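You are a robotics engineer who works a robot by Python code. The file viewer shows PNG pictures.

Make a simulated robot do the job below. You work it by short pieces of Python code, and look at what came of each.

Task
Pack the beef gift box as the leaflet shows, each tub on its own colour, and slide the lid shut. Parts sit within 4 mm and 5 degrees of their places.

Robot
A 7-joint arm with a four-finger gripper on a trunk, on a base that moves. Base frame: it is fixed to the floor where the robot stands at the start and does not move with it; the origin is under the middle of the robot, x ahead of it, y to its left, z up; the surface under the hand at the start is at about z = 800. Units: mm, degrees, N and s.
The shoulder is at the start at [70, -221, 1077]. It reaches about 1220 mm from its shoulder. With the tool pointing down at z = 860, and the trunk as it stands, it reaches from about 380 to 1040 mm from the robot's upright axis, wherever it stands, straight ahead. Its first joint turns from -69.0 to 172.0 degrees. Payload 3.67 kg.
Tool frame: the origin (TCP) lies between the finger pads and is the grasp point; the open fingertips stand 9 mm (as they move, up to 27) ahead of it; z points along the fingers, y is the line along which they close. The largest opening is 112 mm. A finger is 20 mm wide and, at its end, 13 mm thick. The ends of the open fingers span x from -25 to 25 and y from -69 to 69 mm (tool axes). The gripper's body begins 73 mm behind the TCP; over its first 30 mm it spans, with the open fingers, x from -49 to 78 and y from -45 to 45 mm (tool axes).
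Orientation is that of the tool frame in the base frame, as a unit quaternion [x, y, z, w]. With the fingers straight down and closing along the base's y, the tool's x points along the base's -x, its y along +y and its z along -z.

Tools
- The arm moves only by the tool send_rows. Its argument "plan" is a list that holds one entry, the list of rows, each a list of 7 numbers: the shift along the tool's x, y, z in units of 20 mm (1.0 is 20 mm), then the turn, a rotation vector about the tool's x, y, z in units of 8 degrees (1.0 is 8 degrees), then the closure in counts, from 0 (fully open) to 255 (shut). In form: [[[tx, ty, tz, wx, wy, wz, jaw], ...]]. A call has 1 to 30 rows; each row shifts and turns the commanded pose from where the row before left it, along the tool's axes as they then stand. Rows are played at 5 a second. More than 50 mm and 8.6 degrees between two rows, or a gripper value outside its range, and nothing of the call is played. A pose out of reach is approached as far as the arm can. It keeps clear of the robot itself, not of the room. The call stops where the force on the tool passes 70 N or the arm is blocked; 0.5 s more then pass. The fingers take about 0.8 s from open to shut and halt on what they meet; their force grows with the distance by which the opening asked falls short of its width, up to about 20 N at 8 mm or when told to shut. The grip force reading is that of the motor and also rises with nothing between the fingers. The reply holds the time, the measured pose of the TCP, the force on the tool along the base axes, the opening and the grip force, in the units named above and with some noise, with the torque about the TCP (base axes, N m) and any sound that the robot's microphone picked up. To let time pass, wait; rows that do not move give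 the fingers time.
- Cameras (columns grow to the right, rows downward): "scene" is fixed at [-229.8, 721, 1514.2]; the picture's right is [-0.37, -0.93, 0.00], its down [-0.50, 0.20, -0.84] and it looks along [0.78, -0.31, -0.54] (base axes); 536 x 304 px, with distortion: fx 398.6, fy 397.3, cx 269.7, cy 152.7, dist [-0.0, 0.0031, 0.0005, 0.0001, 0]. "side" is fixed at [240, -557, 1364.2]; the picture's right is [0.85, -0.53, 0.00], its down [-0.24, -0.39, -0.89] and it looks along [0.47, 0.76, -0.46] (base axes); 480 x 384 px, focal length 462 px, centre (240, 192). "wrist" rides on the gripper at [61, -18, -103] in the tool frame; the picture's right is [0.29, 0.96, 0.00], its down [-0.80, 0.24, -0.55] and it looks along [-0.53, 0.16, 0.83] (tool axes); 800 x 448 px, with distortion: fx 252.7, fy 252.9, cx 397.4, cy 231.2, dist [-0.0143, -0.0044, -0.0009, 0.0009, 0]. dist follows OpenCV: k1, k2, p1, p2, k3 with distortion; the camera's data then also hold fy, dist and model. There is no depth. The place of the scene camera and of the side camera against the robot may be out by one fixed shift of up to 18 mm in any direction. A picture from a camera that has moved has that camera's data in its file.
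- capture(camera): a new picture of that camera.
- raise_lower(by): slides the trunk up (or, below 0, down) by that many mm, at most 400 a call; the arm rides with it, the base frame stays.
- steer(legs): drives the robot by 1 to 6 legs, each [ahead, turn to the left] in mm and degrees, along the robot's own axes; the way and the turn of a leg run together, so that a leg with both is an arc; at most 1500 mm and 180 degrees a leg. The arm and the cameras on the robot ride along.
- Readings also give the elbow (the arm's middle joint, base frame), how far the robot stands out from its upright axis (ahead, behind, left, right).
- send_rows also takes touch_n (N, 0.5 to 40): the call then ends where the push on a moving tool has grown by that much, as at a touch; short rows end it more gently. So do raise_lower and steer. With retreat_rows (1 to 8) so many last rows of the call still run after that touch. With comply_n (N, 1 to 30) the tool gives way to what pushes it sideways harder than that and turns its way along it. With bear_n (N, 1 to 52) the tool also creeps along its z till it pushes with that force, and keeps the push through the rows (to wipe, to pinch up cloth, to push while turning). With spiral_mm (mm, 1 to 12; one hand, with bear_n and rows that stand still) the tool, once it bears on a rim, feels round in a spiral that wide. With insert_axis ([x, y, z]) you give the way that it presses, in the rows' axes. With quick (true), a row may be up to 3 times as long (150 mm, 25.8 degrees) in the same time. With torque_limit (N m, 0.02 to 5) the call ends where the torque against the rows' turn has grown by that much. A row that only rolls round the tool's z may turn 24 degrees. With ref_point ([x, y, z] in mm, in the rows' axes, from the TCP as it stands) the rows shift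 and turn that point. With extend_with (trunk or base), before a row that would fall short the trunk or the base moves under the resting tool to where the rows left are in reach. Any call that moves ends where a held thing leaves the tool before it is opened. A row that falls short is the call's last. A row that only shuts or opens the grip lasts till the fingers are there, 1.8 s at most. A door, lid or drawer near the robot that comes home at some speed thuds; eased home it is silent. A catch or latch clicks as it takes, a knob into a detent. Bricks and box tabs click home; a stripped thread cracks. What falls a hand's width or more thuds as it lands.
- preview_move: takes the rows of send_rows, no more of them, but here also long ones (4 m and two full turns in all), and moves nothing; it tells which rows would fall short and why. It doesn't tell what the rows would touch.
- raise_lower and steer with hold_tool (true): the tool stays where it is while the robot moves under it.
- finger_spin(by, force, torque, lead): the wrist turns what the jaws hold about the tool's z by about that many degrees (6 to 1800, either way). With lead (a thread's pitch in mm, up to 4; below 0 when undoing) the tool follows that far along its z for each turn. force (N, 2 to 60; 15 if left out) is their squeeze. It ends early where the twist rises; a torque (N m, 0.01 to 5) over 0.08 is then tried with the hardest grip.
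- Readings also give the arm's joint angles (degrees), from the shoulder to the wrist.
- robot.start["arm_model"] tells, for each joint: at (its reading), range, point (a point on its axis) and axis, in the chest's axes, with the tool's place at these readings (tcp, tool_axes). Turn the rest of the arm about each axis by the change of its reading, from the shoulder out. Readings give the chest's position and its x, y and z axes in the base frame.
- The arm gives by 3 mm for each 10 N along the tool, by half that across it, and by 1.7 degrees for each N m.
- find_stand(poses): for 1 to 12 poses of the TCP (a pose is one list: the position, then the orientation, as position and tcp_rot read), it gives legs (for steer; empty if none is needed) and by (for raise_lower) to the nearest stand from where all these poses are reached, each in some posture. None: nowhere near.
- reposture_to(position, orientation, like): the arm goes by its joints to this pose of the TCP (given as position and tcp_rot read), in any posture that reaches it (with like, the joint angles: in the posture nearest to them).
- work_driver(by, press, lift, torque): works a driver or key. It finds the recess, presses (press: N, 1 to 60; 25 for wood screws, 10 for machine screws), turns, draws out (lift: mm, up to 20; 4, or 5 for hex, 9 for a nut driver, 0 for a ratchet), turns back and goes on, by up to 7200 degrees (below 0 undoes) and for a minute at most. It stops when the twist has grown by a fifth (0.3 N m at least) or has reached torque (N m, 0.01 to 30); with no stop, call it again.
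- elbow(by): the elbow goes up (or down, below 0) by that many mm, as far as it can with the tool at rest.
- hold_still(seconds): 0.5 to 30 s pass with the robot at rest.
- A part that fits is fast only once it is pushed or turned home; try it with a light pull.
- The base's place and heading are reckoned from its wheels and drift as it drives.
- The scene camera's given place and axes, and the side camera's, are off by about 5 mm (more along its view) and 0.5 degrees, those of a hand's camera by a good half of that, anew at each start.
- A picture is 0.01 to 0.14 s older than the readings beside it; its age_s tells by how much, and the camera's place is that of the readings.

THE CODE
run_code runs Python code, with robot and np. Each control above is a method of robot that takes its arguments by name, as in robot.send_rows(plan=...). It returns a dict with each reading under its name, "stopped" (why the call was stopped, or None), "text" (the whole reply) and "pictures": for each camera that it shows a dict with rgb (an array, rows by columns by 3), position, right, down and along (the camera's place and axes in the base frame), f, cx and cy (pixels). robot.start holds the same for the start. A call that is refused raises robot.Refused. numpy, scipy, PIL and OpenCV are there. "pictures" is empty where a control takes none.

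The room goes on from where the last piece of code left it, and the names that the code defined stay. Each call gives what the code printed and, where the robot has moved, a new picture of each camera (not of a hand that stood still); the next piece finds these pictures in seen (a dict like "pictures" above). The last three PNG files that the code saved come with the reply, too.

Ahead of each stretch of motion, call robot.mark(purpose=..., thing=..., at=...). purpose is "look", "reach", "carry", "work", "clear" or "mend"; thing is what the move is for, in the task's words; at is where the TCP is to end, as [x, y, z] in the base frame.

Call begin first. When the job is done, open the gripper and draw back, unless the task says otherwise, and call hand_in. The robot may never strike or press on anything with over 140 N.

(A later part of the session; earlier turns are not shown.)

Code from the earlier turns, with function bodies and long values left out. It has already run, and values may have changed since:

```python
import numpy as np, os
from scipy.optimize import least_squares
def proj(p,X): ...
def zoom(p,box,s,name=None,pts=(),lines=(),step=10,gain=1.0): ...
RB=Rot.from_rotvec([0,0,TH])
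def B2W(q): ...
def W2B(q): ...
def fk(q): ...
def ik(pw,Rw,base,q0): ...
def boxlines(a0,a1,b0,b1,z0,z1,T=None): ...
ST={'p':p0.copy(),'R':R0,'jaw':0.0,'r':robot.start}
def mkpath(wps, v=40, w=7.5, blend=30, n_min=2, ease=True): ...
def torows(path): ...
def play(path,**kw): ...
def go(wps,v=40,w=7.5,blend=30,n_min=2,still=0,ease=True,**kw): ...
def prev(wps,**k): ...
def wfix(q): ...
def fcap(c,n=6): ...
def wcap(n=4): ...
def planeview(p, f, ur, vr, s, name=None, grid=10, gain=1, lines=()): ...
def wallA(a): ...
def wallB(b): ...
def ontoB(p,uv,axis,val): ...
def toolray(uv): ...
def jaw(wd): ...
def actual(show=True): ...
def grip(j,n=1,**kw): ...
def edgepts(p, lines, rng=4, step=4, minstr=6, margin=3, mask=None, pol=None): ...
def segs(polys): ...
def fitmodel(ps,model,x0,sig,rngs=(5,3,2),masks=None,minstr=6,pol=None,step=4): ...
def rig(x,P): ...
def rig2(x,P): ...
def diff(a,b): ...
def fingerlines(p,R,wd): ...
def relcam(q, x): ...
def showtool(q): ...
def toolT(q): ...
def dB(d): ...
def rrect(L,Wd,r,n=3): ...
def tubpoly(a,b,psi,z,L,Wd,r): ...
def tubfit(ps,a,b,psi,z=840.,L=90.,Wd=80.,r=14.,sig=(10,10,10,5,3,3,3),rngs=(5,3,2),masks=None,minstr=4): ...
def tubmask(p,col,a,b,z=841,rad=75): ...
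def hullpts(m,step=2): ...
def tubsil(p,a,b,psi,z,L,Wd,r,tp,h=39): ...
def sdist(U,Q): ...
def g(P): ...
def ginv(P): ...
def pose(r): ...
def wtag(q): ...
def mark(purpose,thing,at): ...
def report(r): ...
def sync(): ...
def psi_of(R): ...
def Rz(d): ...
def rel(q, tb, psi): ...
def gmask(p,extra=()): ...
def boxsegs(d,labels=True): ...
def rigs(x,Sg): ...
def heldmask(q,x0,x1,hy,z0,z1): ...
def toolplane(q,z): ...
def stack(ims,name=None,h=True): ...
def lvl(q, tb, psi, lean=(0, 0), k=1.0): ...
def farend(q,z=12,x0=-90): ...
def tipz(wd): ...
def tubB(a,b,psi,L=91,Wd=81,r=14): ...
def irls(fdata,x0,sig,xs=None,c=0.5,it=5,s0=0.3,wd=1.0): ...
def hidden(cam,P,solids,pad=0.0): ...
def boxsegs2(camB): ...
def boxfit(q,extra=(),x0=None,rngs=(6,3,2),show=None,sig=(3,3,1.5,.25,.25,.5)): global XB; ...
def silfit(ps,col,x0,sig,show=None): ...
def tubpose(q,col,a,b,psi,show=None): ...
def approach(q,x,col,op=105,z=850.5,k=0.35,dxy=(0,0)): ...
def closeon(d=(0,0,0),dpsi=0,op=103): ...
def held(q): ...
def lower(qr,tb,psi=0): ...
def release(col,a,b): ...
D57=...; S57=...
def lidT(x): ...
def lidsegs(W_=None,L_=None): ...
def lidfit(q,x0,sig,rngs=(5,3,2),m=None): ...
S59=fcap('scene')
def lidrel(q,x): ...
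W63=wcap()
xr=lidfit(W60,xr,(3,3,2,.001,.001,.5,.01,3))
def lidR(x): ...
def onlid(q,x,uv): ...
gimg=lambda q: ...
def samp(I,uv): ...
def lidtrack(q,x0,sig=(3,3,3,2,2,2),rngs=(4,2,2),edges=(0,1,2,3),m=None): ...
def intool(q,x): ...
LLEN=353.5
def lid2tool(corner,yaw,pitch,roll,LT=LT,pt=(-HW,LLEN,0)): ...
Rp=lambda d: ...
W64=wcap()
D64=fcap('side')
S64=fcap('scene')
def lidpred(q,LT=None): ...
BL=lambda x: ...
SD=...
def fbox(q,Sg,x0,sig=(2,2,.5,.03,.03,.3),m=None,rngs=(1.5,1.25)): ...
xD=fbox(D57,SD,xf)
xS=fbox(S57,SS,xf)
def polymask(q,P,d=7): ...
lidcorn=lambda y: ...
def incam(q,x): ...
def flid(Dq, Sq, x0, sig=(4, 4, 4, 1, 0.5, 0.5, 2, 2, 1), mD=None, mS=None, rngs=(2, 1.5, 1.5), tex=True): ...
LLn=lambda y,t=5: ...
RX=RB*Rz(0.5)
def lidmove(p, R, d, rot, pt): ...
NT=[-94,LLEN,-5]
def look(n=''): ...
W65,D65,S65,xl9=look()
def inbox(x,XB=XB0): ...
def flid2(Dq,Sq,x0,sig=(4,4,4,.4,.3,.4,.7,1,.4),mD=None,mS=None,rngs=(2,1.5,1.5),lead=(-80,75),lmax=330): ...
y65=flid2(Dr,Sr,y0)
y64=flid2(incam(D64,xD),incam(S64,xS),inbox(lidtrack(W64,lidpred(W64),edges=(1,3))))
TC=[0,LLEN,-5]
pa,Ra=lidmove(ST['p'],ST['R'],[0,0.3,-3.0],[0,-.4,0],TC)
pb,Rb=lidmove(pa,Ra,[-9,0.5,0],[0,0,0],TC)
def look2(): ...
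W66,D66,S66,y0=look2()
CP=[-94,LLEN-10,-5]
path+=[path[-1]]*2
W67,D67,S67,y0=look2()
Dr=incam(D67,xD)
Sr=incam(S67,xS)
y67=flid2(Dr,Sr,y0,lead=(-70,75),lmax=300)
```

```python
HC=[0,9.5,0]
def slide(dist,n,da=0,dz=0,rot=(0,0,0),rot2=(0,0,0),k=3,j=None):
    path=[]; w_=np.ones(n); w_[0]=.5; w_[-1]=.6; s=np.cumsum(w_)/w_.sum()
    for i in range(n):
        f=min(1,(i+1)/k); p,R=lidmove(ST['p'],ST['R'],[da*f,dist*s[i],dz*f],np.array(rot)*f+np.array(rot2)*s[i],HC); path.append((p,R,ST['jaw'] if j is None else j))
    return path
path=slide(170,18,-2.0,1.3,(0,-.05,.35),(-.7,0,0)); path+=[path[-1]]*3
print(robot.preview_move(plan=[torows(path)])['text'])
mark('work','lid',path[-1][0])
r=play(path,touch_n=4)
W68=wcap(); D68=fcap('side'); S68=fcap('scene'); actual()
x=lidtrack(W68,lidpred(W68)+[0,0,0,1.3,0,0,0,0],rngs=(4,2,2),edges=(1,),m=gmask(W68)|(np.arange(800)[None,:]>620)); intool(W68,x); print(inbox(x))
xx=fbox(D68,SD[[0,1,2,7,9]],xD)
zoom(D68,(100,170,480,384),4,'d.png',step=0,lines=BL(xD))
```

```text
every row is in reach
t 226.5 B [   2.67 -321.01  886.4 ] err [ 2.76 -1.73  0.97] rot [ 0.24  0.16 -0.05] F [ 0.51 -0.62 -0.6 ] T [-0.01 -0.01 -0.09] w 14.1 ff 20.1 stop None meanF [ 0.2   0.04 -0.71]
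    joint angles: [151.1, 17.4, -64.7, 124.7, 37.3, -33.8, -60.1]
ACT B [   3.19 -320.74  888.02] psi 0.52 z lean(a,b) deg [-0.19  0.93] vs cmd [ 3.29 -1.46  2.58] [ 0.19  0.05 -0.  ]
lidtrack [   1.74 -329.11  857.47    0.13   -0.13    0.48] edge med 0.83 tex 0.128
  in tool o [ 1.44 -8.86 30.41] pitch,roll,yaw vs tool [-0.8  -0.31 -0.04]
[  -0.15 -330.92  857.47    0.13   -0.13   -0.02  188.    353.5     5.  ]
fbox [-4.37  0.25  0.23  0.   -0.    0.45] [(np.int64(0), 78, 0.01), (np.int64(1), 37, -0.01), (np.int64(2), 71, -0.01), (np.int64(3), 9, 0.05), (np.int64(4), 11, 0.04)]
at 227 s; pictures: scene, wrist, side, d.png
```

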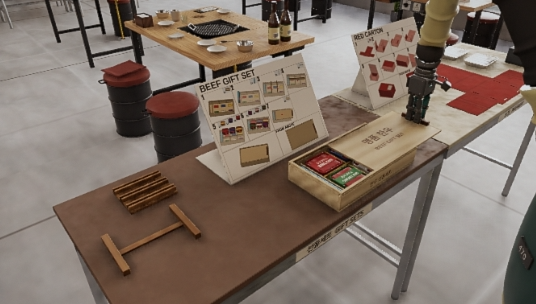

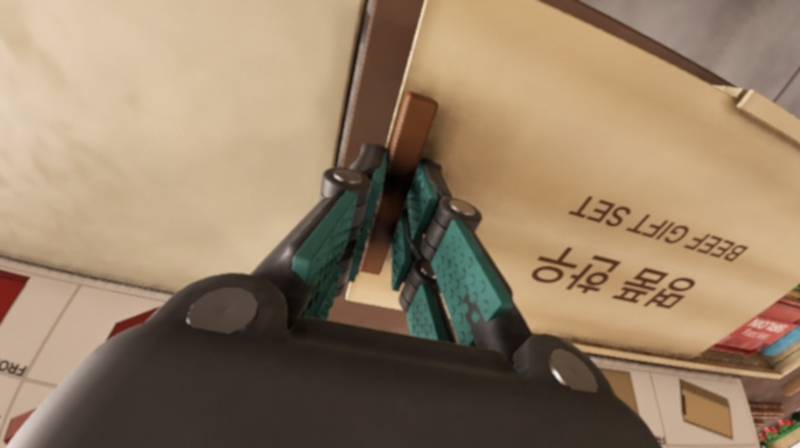

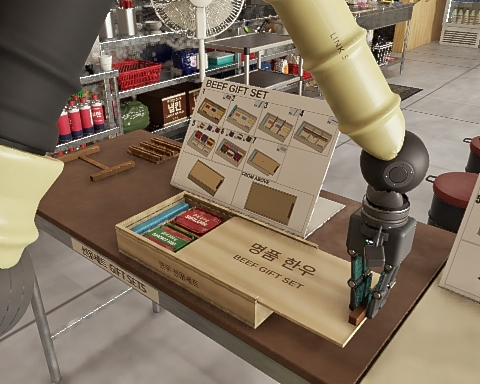

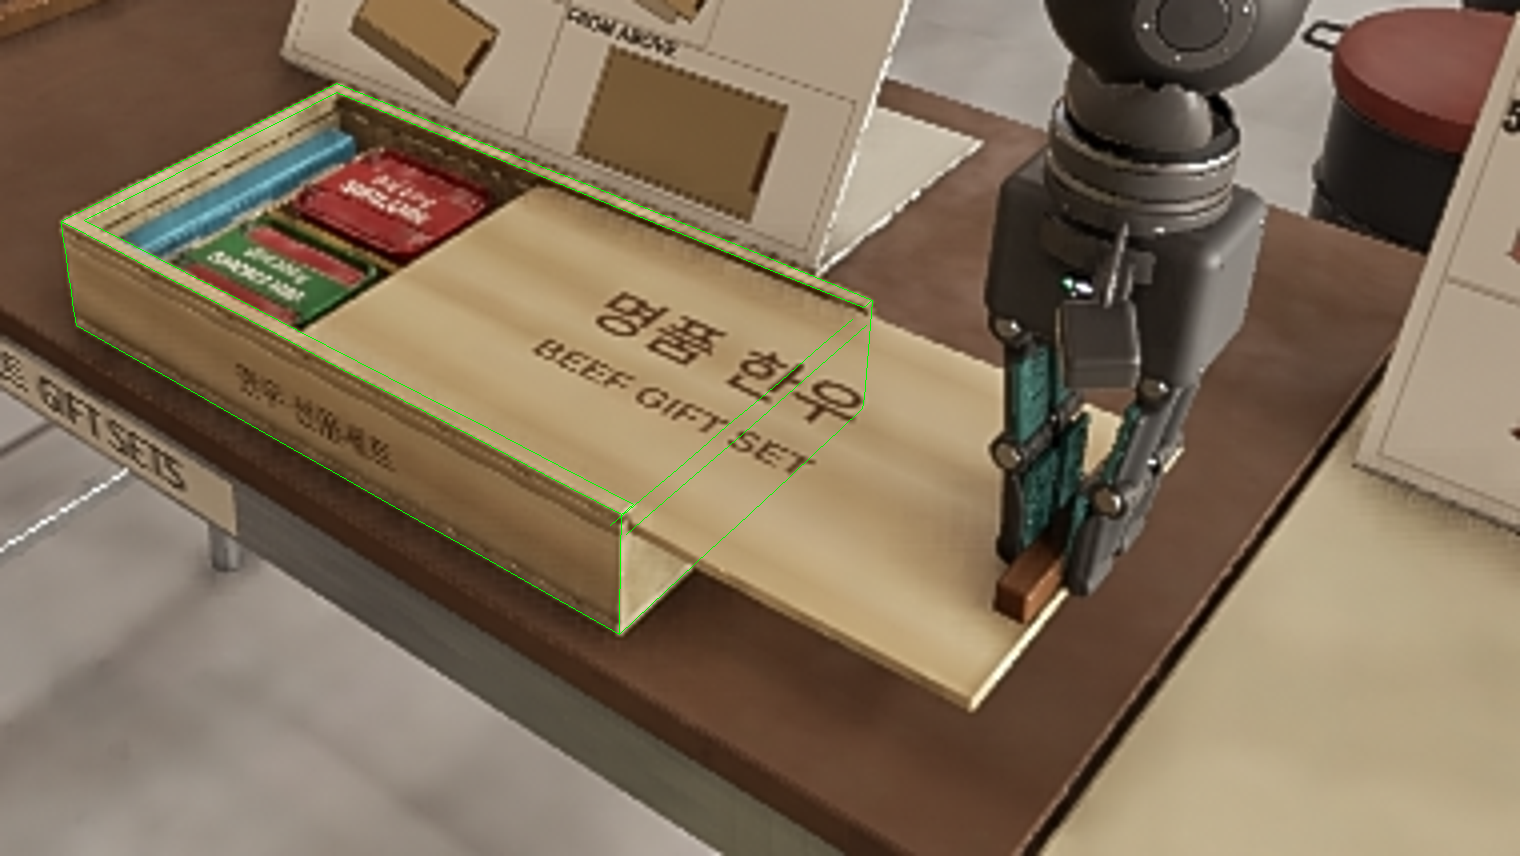

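```python
path=slide(146,15,0,0,(0,0,0),(-.3,0,.05))
p,R,j=path[-1]
for s in (2.5,4.5,6,7.2,8.3,9.3,10.2,11): path.append((p+RX.apply([0,s,0]),R,j))
path=[(q+np.array([0,0,-.4*min(1,i/14)]),R_,j) for i,(q,R_,j) in enumerate(path)]
path+=[path[-1]]*2
print(robot.preview_move(plan=[torows(path)])['text'])
mark('work','lid',path[-1][0]); pend=path[-1]
r=play(path,touch_n=4); print(r['text'])
W69=wcap(); D69=fcap('side'); S69=fcap('scene'); actual()
xx=fbox(D69,SD[[0,1,2,7,9]],xD)
zoom(D69,(100,170,380,350),5,'d.png',step=0)
zoom(W69,(0,0,800,448),2,'w.png',step=0)
zoom(S69,(275,100,435,220),9,'s.png',step=0)
```

```text
every row is in reach
t 230.0 B [   0.15 -256.71  887.2 ] err [  1.62 -94.58   2.16] rot [ 0.42  0.18 -0.1 ] F [ 0.37 -0.14 -1.5 ] T [-0.18 -0.11 -0.22] w 14.1 ff 20.6 stop stopped in row 8: the force on the tool changed by as much as was asked; the commanded pose now lies on the row's line, as far along as the tool got meanF 
    joint angles: [150.4, 12.6, -59.1, 128.3, 39.3, -32.3, -55.8] | stopped in row 8: the force on the tool changed by as much as was asked; the commanded pose now lies on the row's line, as far along as the tool got
time_s: 230.0
position: [688.2, -102.0, 887.2]
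tcp_rot: [-0.183, 0.983, 0.007, -0.004]
force: [0.4, 0.0, -1.5]
wrist_torque: [-0.13, -0.17, -0.22]
width: 14.1
finger_force: 20.6
joint angles: [150.4, 12.6, -59.1, 128.3, 39.3, -32.3, -55.8]
elbow: [446.3, 33.4, 1504.0]
joints allow a turn about the tool's z of: [260.0, -160.0]
trunk travel left (down, up): [-526.0, 314.0]
robot x, y, heading: [-33.5, -61.7, 58.4]
stands out: [426.0, 280.0, 300.0, 699.0]
chest position: [-36.7, -59.7, 1077.3]
chest axes: [[0.5271, 0.8498, -0.0003], [-0.8498, 0.5271, 0.0005], [0.0006, 0.0, 1.0]]
stopped in row 8: the force on the tool changed by as much as was asked; the commanded pose now lies on the row's line, as far along as the tool got
ACT B [   1.65 -256.9   888.05] psi 0.43 z lean(a,b) deg [-0.29  0.79] vs cmd [ 1.5  -0.19  0.85] [-0.08 -0.02 -0.04]
fbox [-4.81  0.95  0.15 -0.   -0.    0.3 ] [(np.int64(0), 77, -0.0), (np.int64(1), 37, 0.01), (np.int64(2), 71, -0.05), (np.int64(3), 9, -0.0), (np.int64(4), 11, 0.05)]
at 230 s; pictures: scene, wrist, side, d.png, w.png, s.png
```

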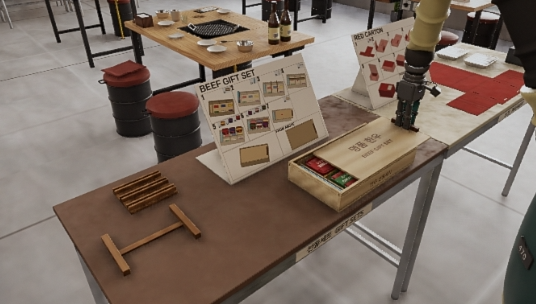

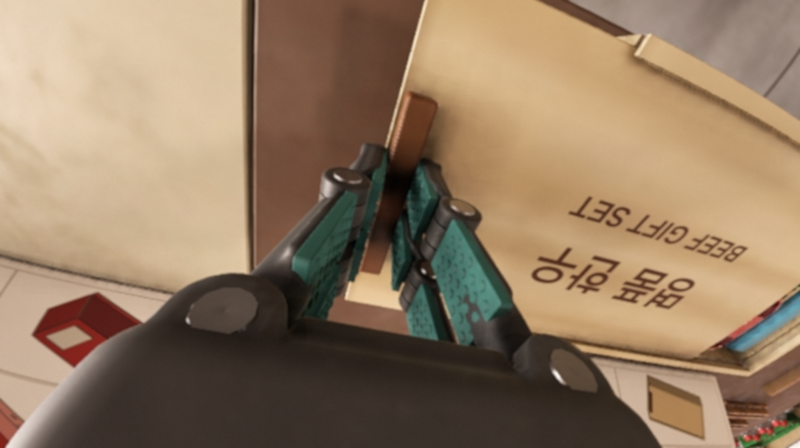

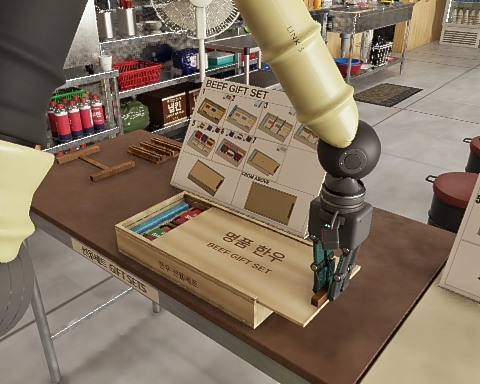

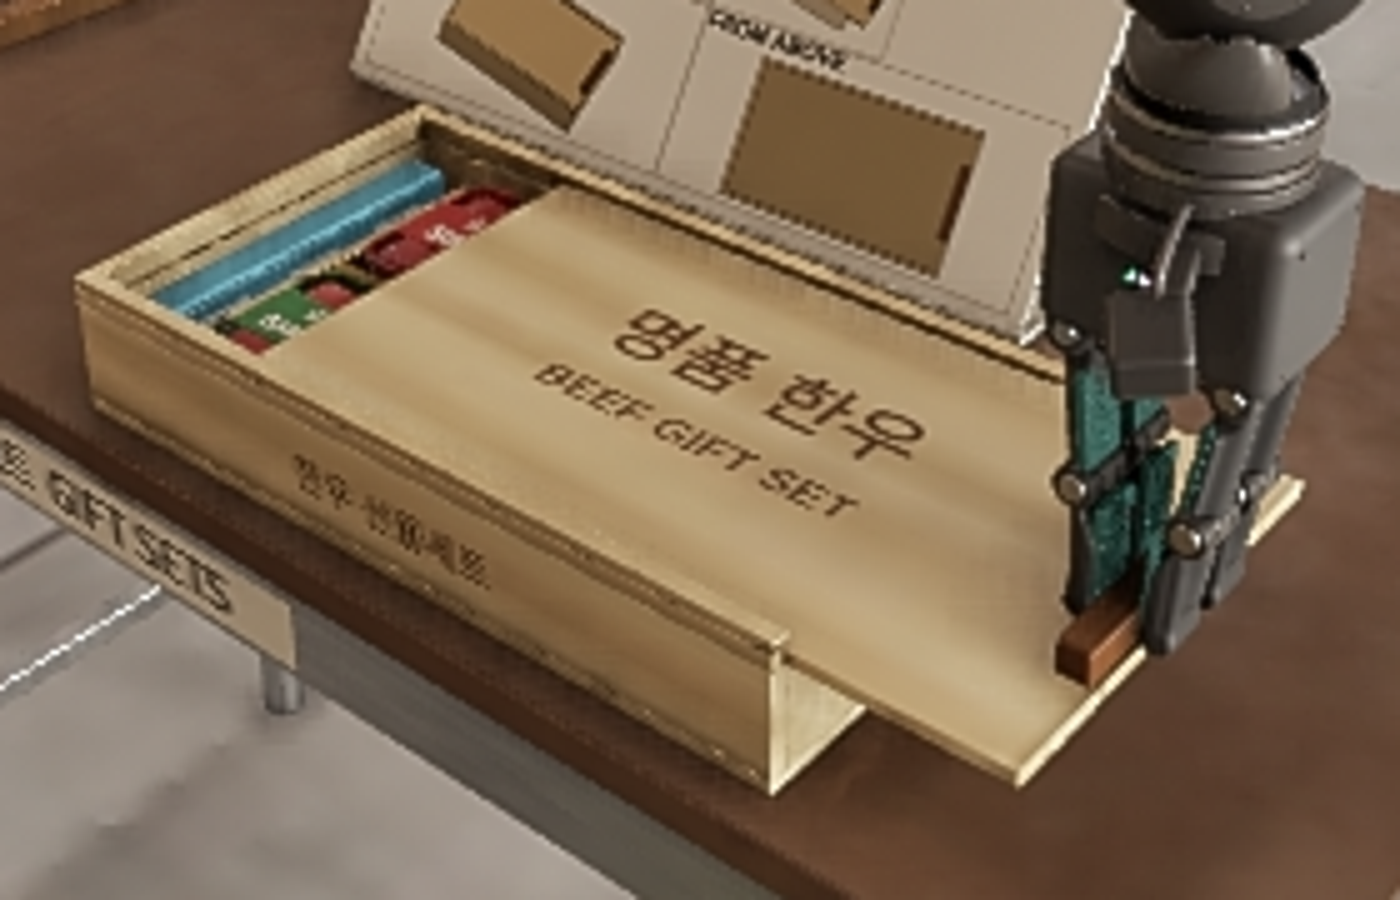

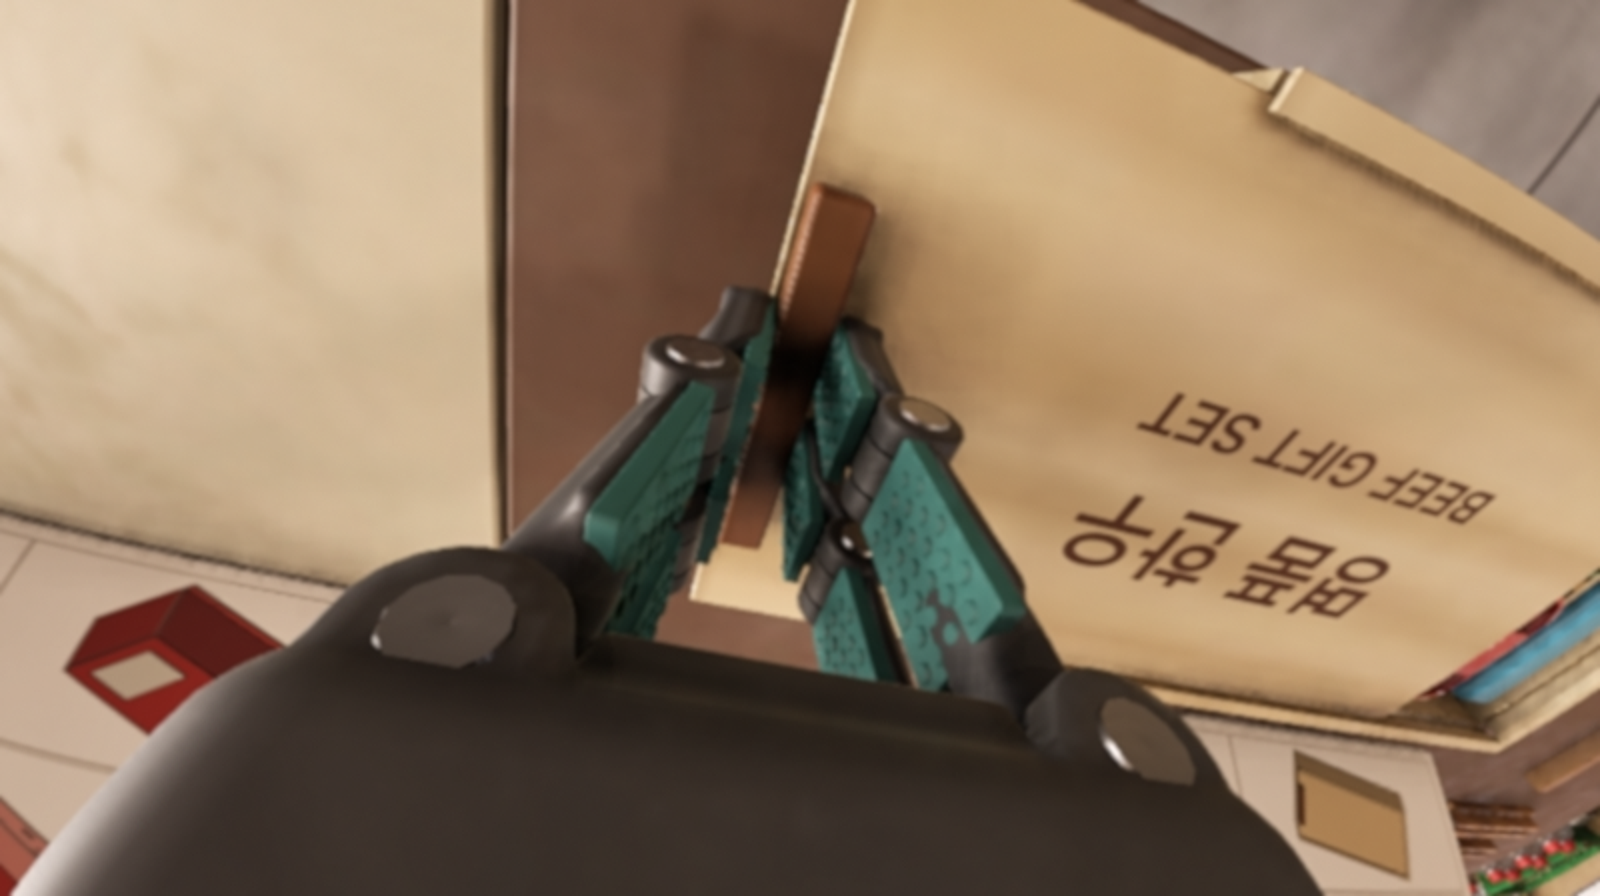

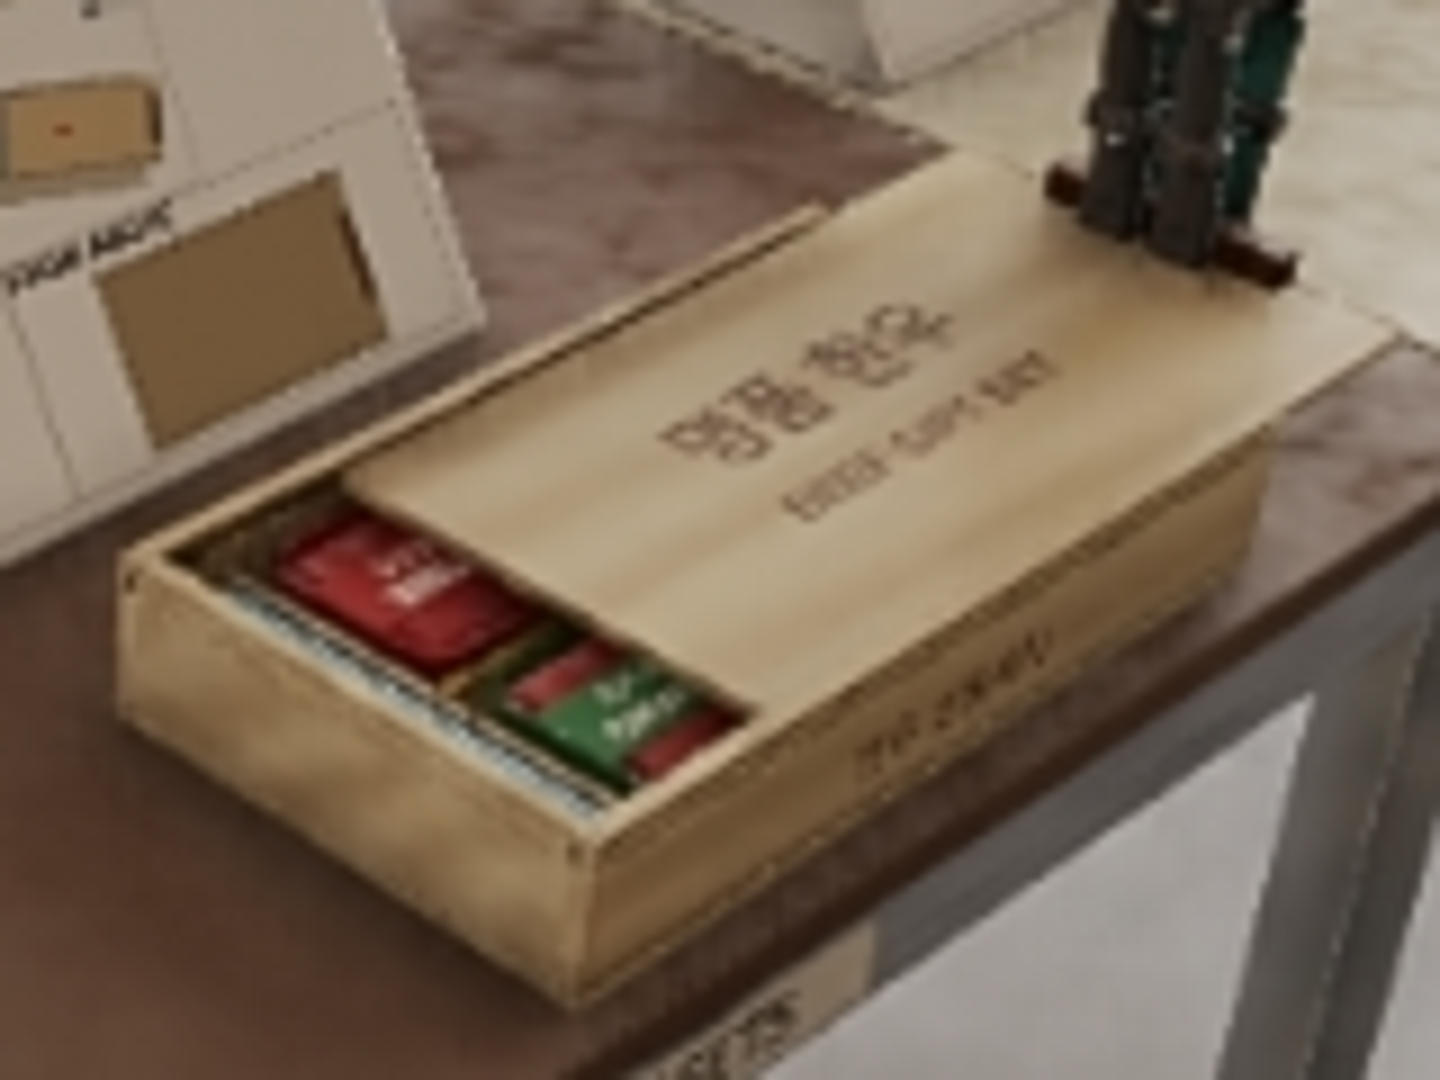

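```python
RX=RB*Rz(0.35)
p0,R0=ST['p'].copy(),Rp(-.6)*ST['R']; j=jaw(20)
ss=[0,3,9,18,28,38,48,58,68,77,84,88,90.5,92.2,93.5,94.6,95.6]
path=[(p0+RX.apply([0,s,1.5*min(1,(i+1)/2)]),R0,j) for i,s in enumerate(ss)]; path+=[path[-1]]*2
mark('work','lid',path[-1][0]); pend=path[-1]
r=play(path,touch_n=4); print(r['text'])
W70=wcap(); D70=fcap('side'); S70=fcap('scene'); actual()
xx=fbox(D70,SD[[0,1,2,7,9]],xx)
zoom(D70,(100,170,380,350),5,'d.png',step=0)
zoom(W70,(0,0,800,448),2,'w.png',step=0)
zoom(S70,(275,100,435,220),9,'s.png',step=0)
```

```text
t 234.7 B [   0.73 -167.71  890.  ] err [ 1.16 -6.6   1.3 ] rot [-0.14 -0.22  0.  ] F [ 0.25 -0.2   0.  ] T [0.02 0.02 0.01] w 20.2 ff 0.0 stop stopped in row 14: the force on the tool changed by as much as was asked; the commanded pose now lies on the row's line, as far along as the tool got meanF 
    joint angles: [148.3, 5.0, -51.3, 131.2, 43.4, -32.0, -49.8] | stopped in row 14: the force on the tool changed by as much as was asked; the commanded pose now lies on the row's line, as far along as the tool got
time_s: 234.7
position: [657.4, -18.5, 890.0]
tcp_rot: [-0.183, 0.983, 0.001, -0.001]
force: [0.3, -0.1, 0.0]
wrist_torque: [0.01, 0.02, 0.01]
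width: 20.2
finger_force: 0.0
joint angles: [148.3, 5.0, -51.3, 131.2, 43.4, -32.0, -49.8]
elbow: [401.3, 88.5, 1504.9]
joints allow a turn about the tool's z of: [250.0, -180.0]
trunk travel left (down, up): [-526.0, 314.0]
robot x, y, heading: [-33.5, -61.7, 58.4]
stands out: [468.0, 280.0, 300.0, 627.0]
chest position: [-37.1, -59.6, 1077.3]
chest axes: [[0.5271, 0.8498, -0.0002], [-0.8498, 0.5271, 0.0002], [0.0003, 0.0001, 1.0]]
stopped in row 14: the force on the tool changed by as much as was asked; the commanded pose now lies on the row's line, as far along as the tool got
ACT B [   1.14 -167.92  888.76] psi 0.45 z lean(a,b) deg [-0.05  0.03] vs cmd [ 0.41 -0.2  -1.24] [-0.1  -0.05 -0.02]
fbox [-4.79  1.02  0.16 -0.   -0.    0.3 ] [(np.int64(0), 77, 0.01), (np.int64(1), 37, 0.01), (np.int64(2), 62, -0.02), (np.int64(3), 9, -0.05), (np.int64(4), 11, 0.1)]
at 235 s; pictures: scene, wrist, side, d.png, w.png, s.png
```

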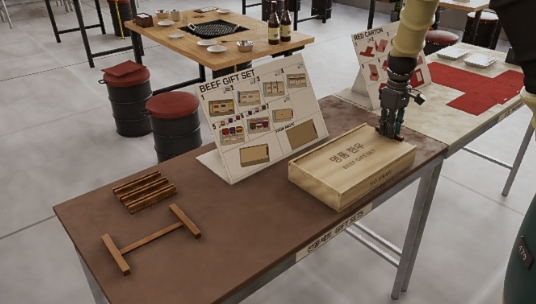

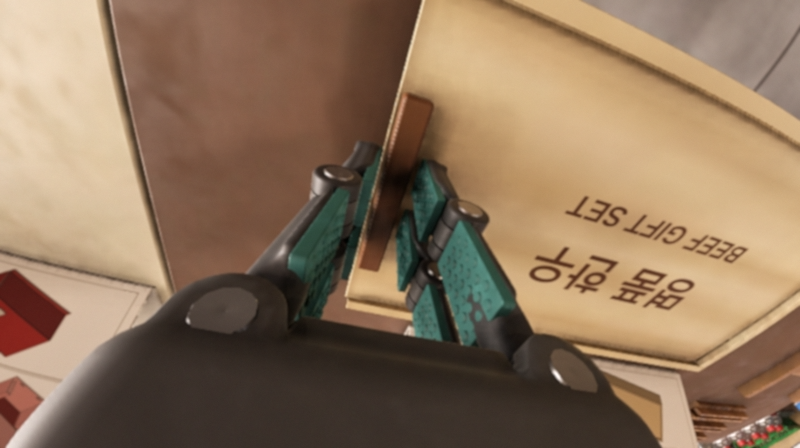

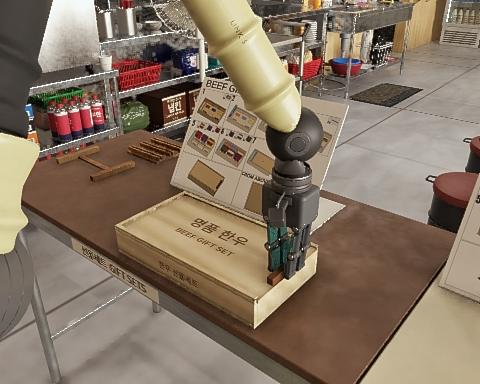

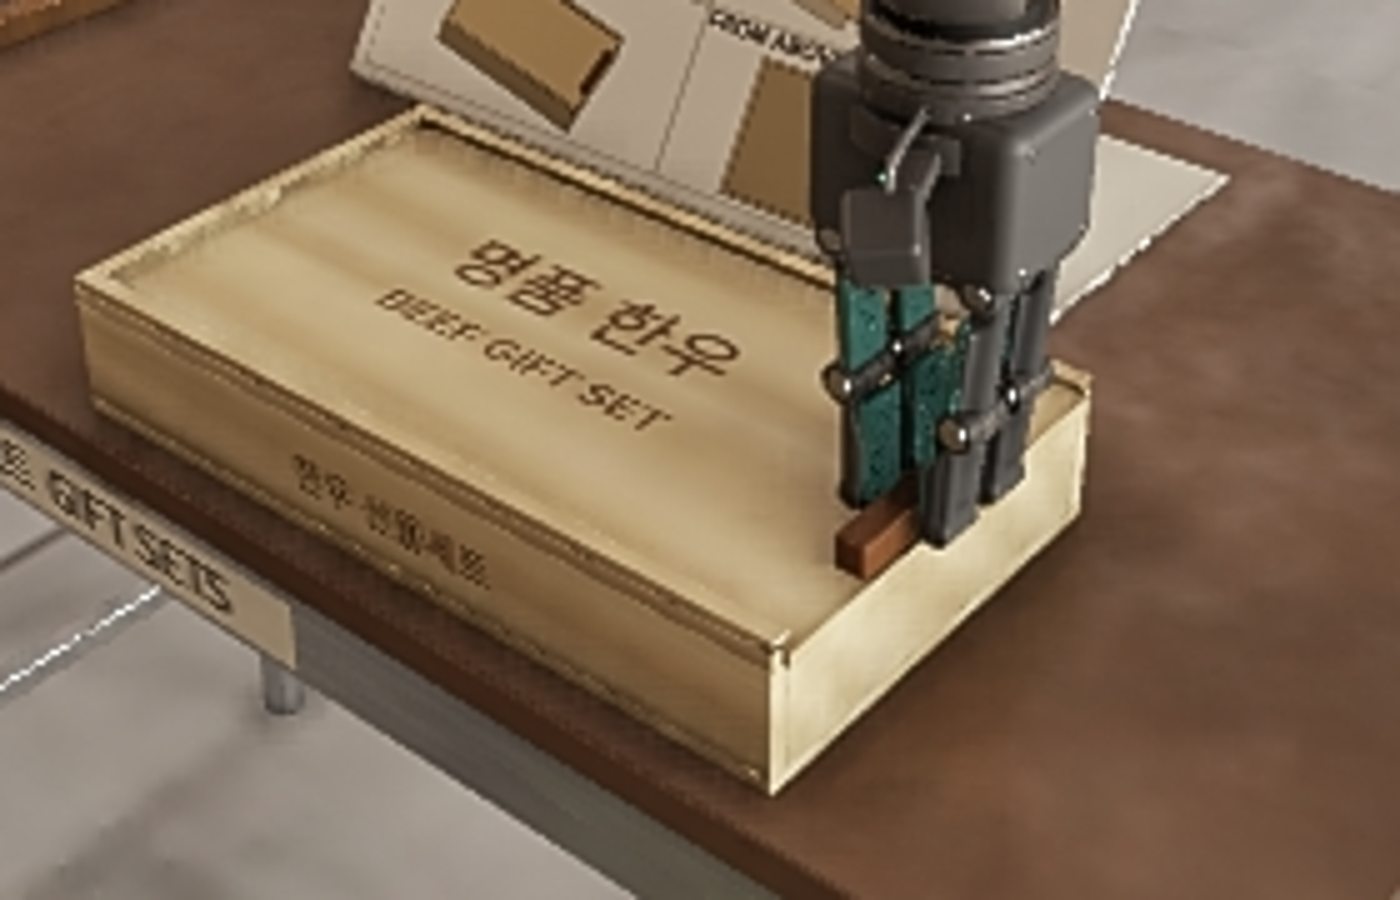

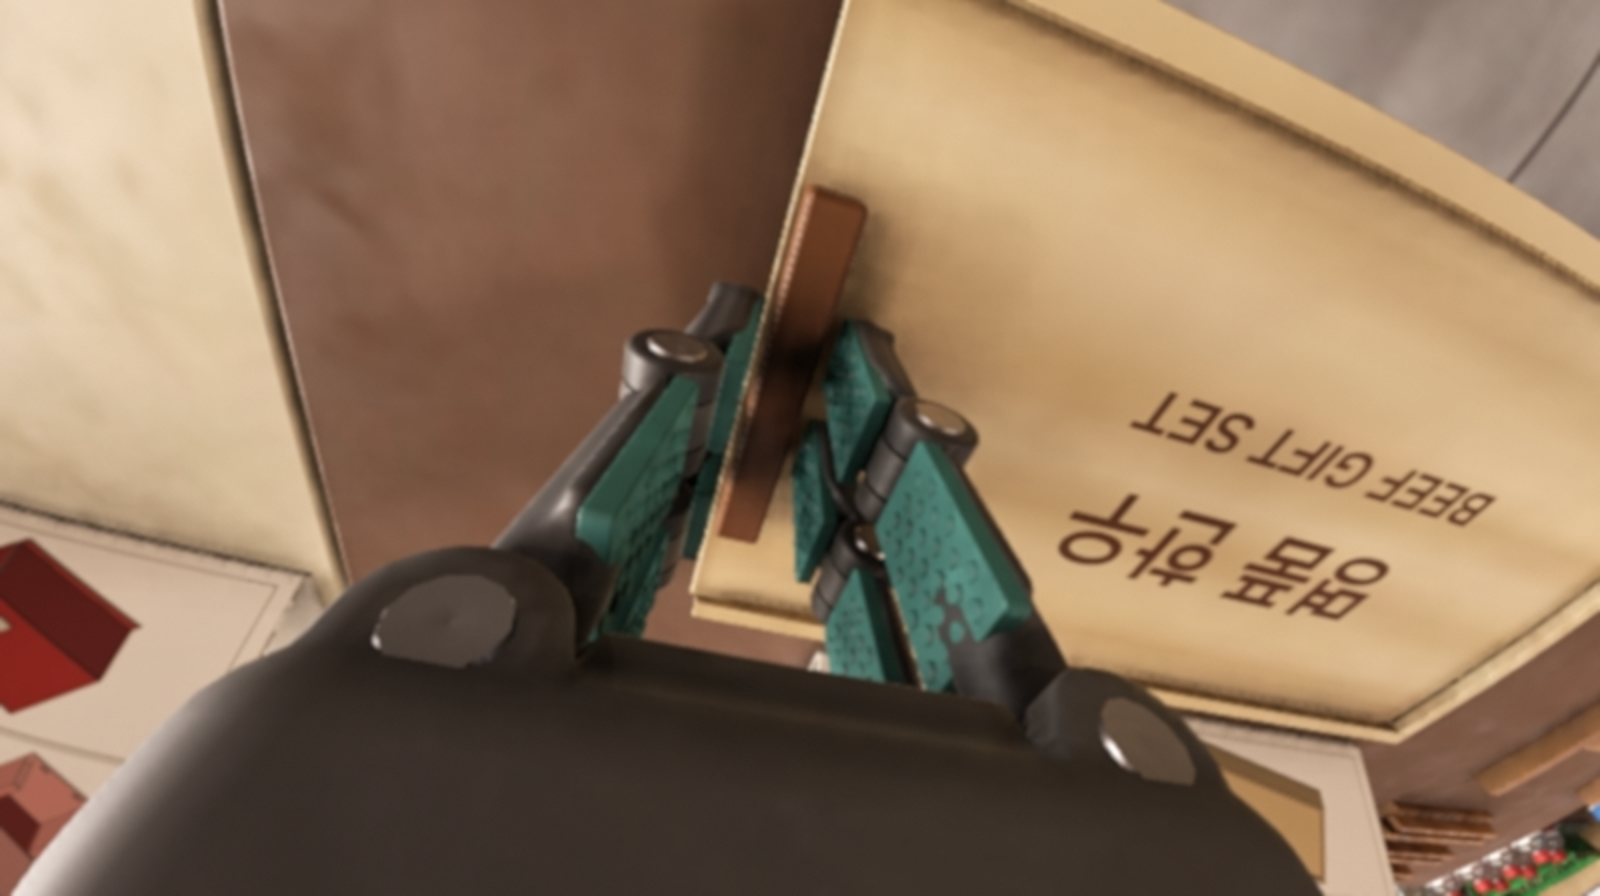

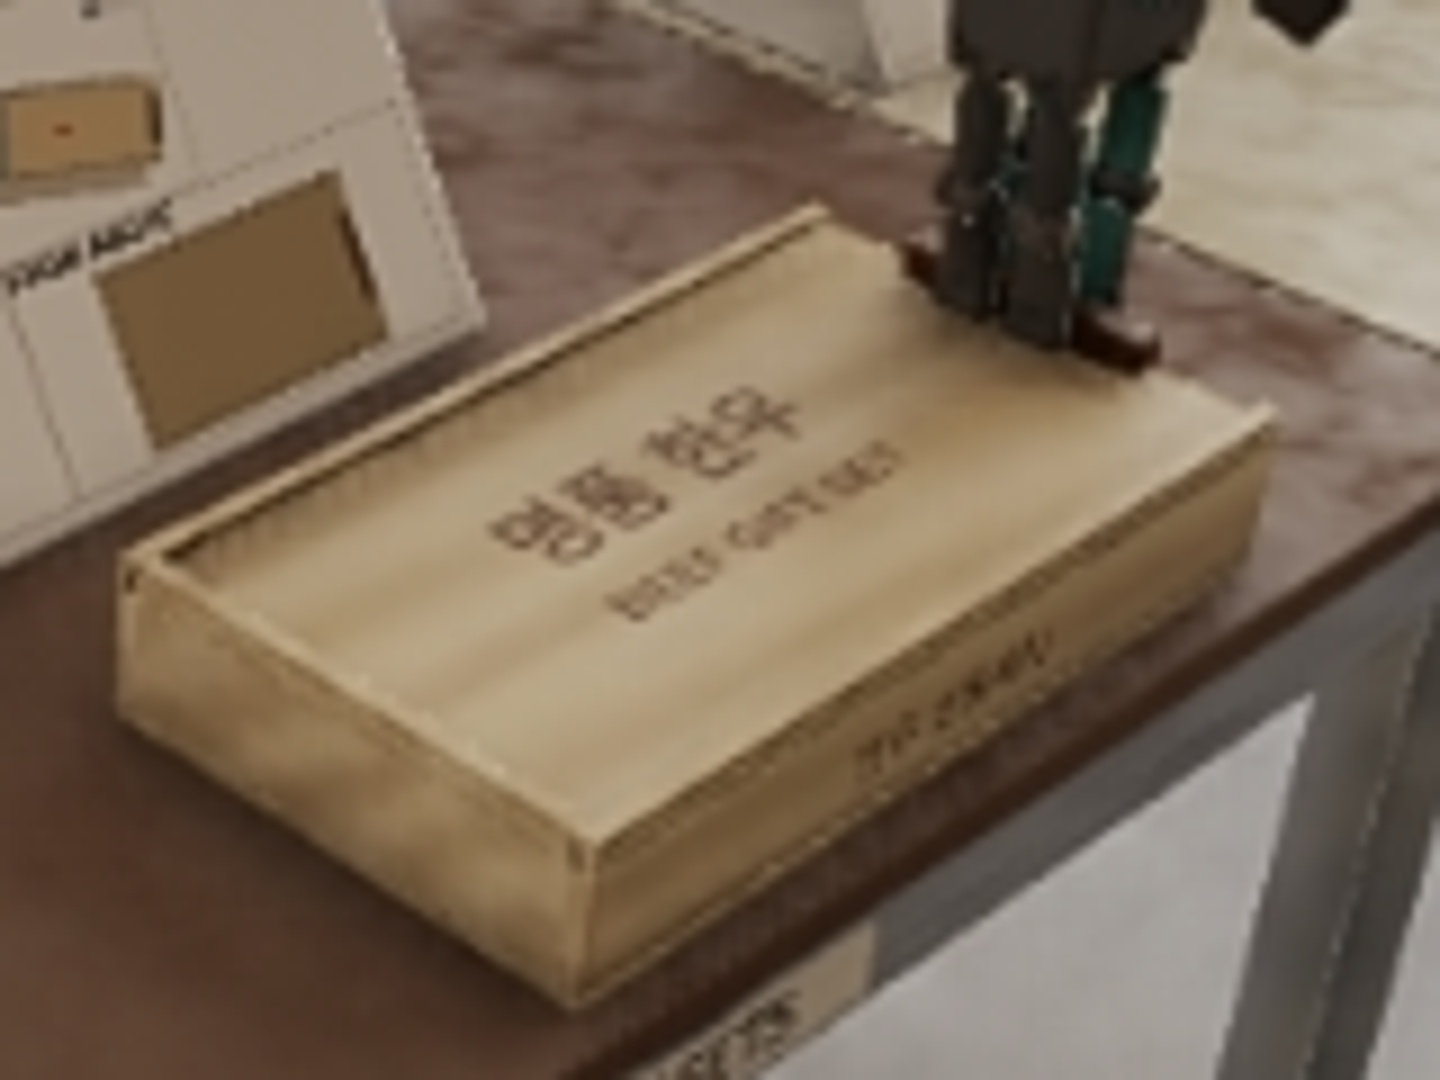

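```python
x0=lidpred(W70); x0[3]=0; x0[1]-=1
x=lidtrack(W70,x0,rngs=(4,2,2),edges=(0,)); intool(W70,x); print('lid origin (my frame)',x[:6])
Dr=incam(D70,xx)
a=planeview(Dr,lambda u,v:B2W(np.c_[u,v,np.full_like(u,858.2)]),(-110,110),(-200,-155),6,grid=10,lines=[[(-110,-177.8),(110,-177.8)]])
b=planeview(Dr,wallB(-177.8),(-110,110),(835,875),6,grid=10,lines=[[(-110,852.8),(110,852.8)],[(-110,858.2),(110,858.2)]])
c=planeview(Dr,wallB(-177.8),(-110,110),(835,875),6,grid=1000)
stack([a,b,c],'d.png',h=False)
stack([zoom(W70,(325,270,385,325),12,step=0),zoom(W70,(670,325,730,380),12,step=0)],'w.png')
stack([zoom(D70,(240,280,280,320),18,step=0),zoom(D70,(295,230,335,270),18,step=0)],'e.png')
# print position in the side camera -> lid's b in the box
def texfit(q,x0,sig):
    I=gimg(q)
    def res(x):
        v=samp(I,proj(q,lidT(x)(TPs))); return ((v-v.mean())/v.std()-(TVs-TVs.mean())/TVs.std())
    return least_squares(lambda x:np.r_[(x-x0)/sig*.3,res(x)*.3],x0,x_scale=np.minimum(sig,1)).x
gg=np.array([[u,v,0] for u in np.arange(-45,65,1.5) for v in np.arange(85,270,1.5)],float); TPs=gg; TVs=samp(gimg(incam(D67,xD)),proj(incam(D67,xD),lidT(y67)(gg)))
z0=np.array([.6,-178,858.2,0,0,0]); print(texfit(Dr,z0,np.array([2,4,.01,.01,.01,.3])))
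```

```text
lidtrack [  -0.34 -178.37  856.16   -0.01   -0.29    0.19] edge med 0.31 tex 0.158
  in tool o [  1.54 -10.46  32.6 ] pitch,roll,yaw vs tool [-0.04 -0.34 -0.26]
lid origin (my frame) [  -0.34 -178.37  856.16   -0.01   -0.29    0.19]
[   0.59 -181.63  858.21   -0.     -0.     -0.01]
at 235 s; pictures: d.png, w.png, e.png
```

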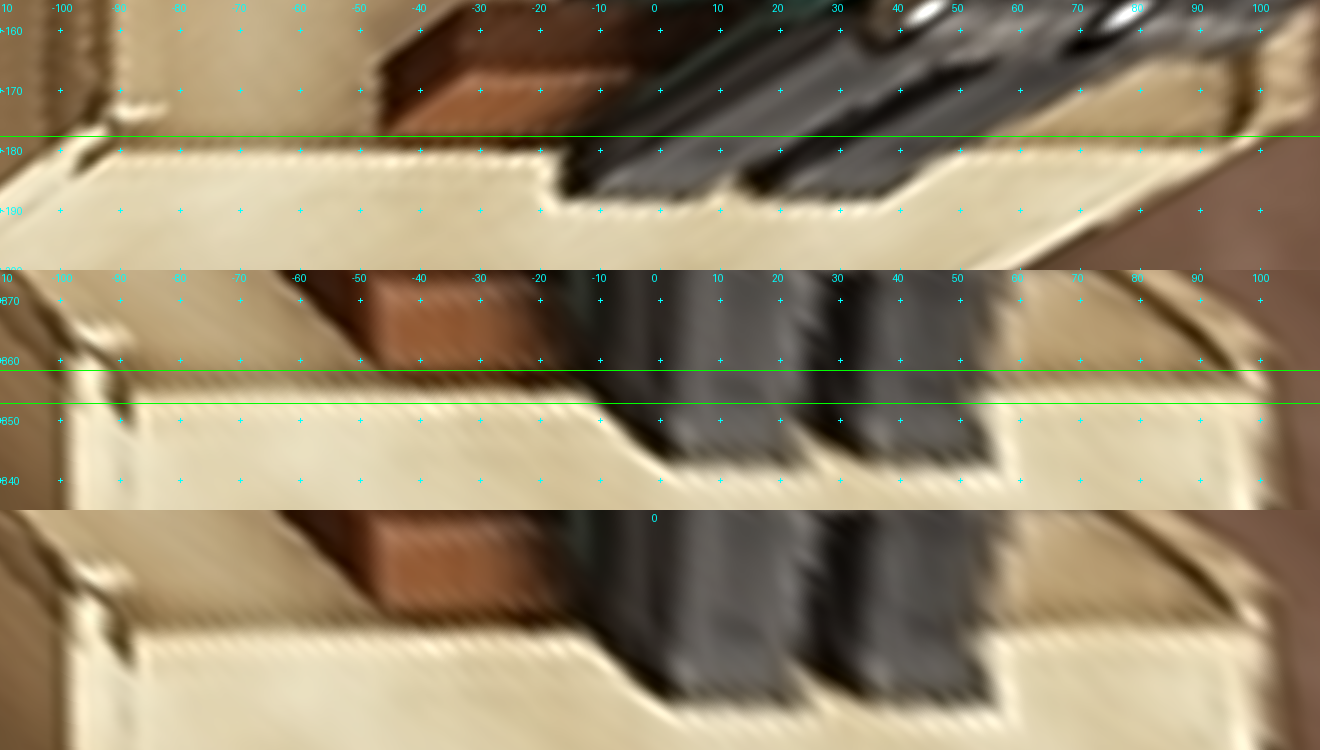

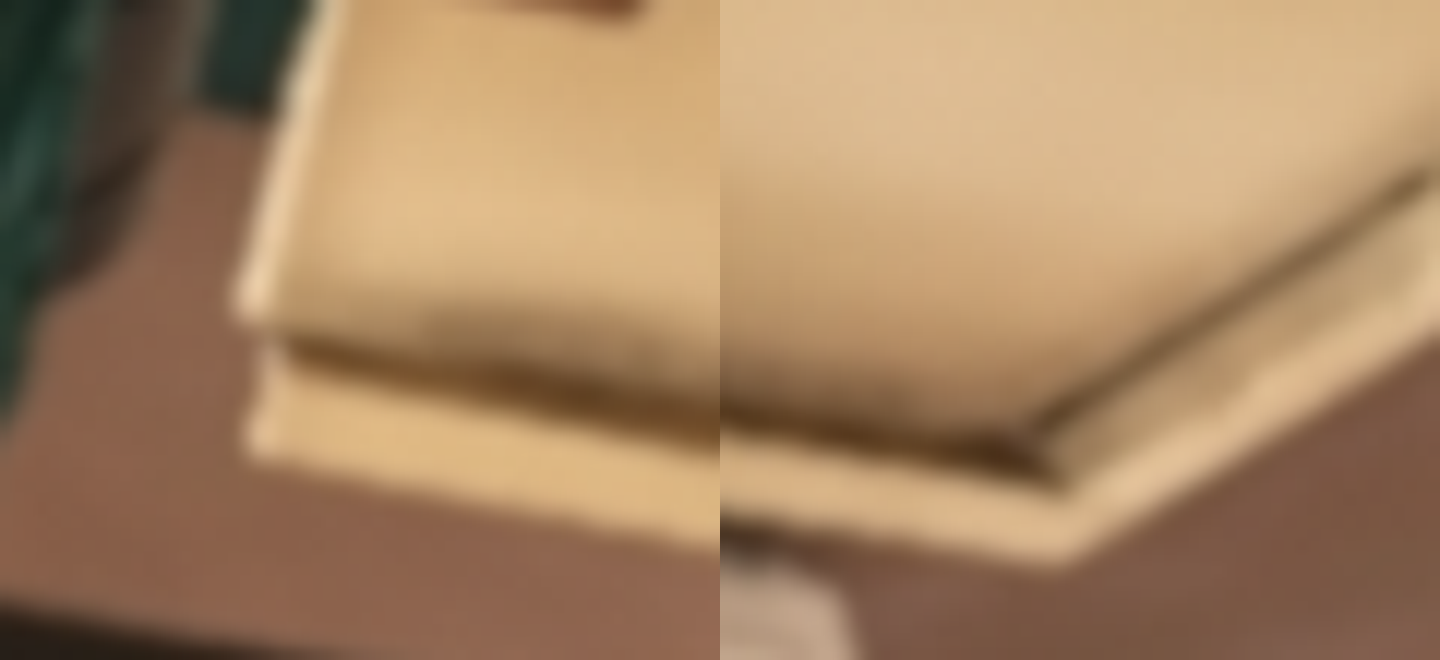

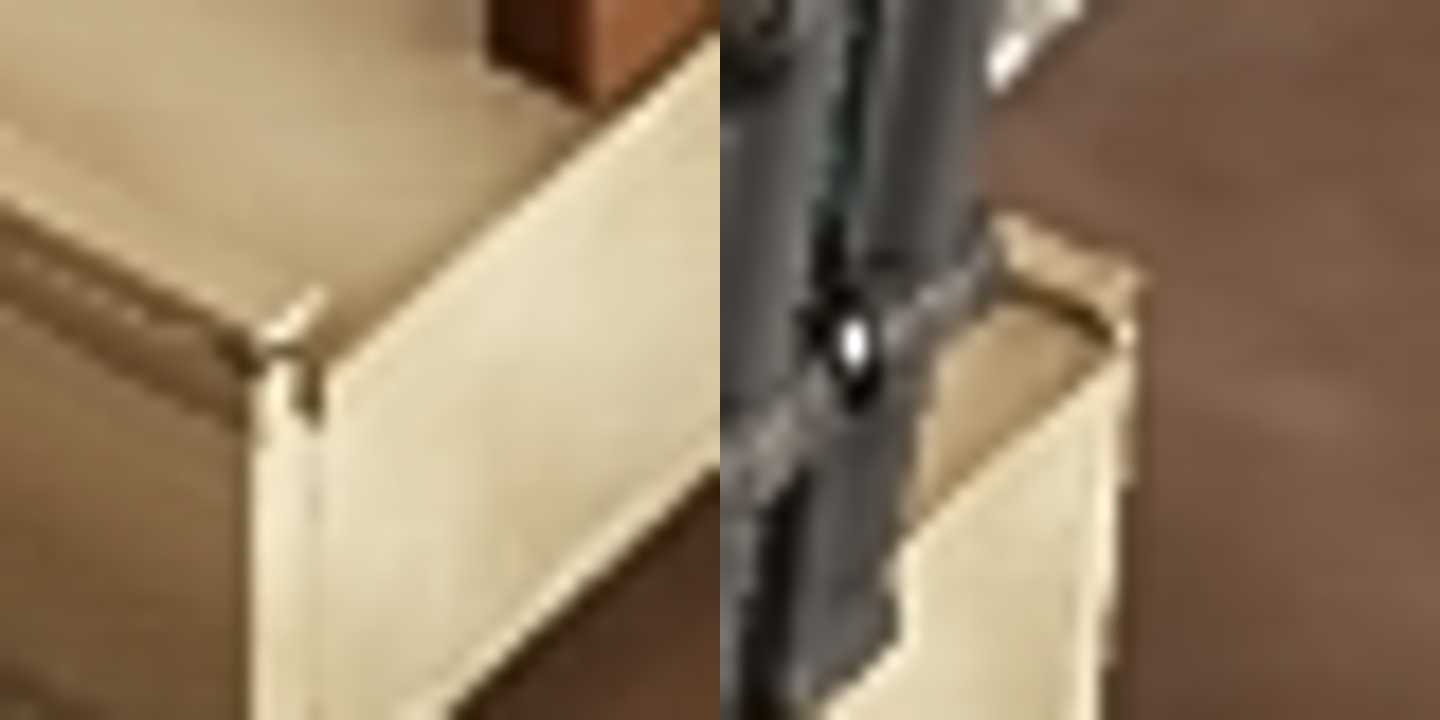

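```python
W71=wcap(10)
zl=856.8
a=planeview(W71,lambda u,v:B2W(np.c_[u,v,np.full_like(u,zl)]),(60,110),(-188,-166),22,grid=2)
b=planeview(W71,lambda u,v:B2W(np.c_[u,v,np.full_like(u,zl+7.2)]),(60,110),(-188,-166),22,grid=2)
stack([a,b],'w.png',h=False)
print(W2B(W71['position']))
# left end: where does the lid's front edge stand, and the groove there
stack([zoom(D57,(112,188,192,232),16,step=0),zoom(D70,(112,188,192,232),16,step=0)],'d.png',h=False)
stack([zoom(S57,(282,152,352,202),12,step=0),zoom(S70,(282,152,352,202),12,step=0)],'s.png')
```

```text
[ -58.17 -181.47  988.57]
at 235 s; pictures: w.png, d.png, s.png
```

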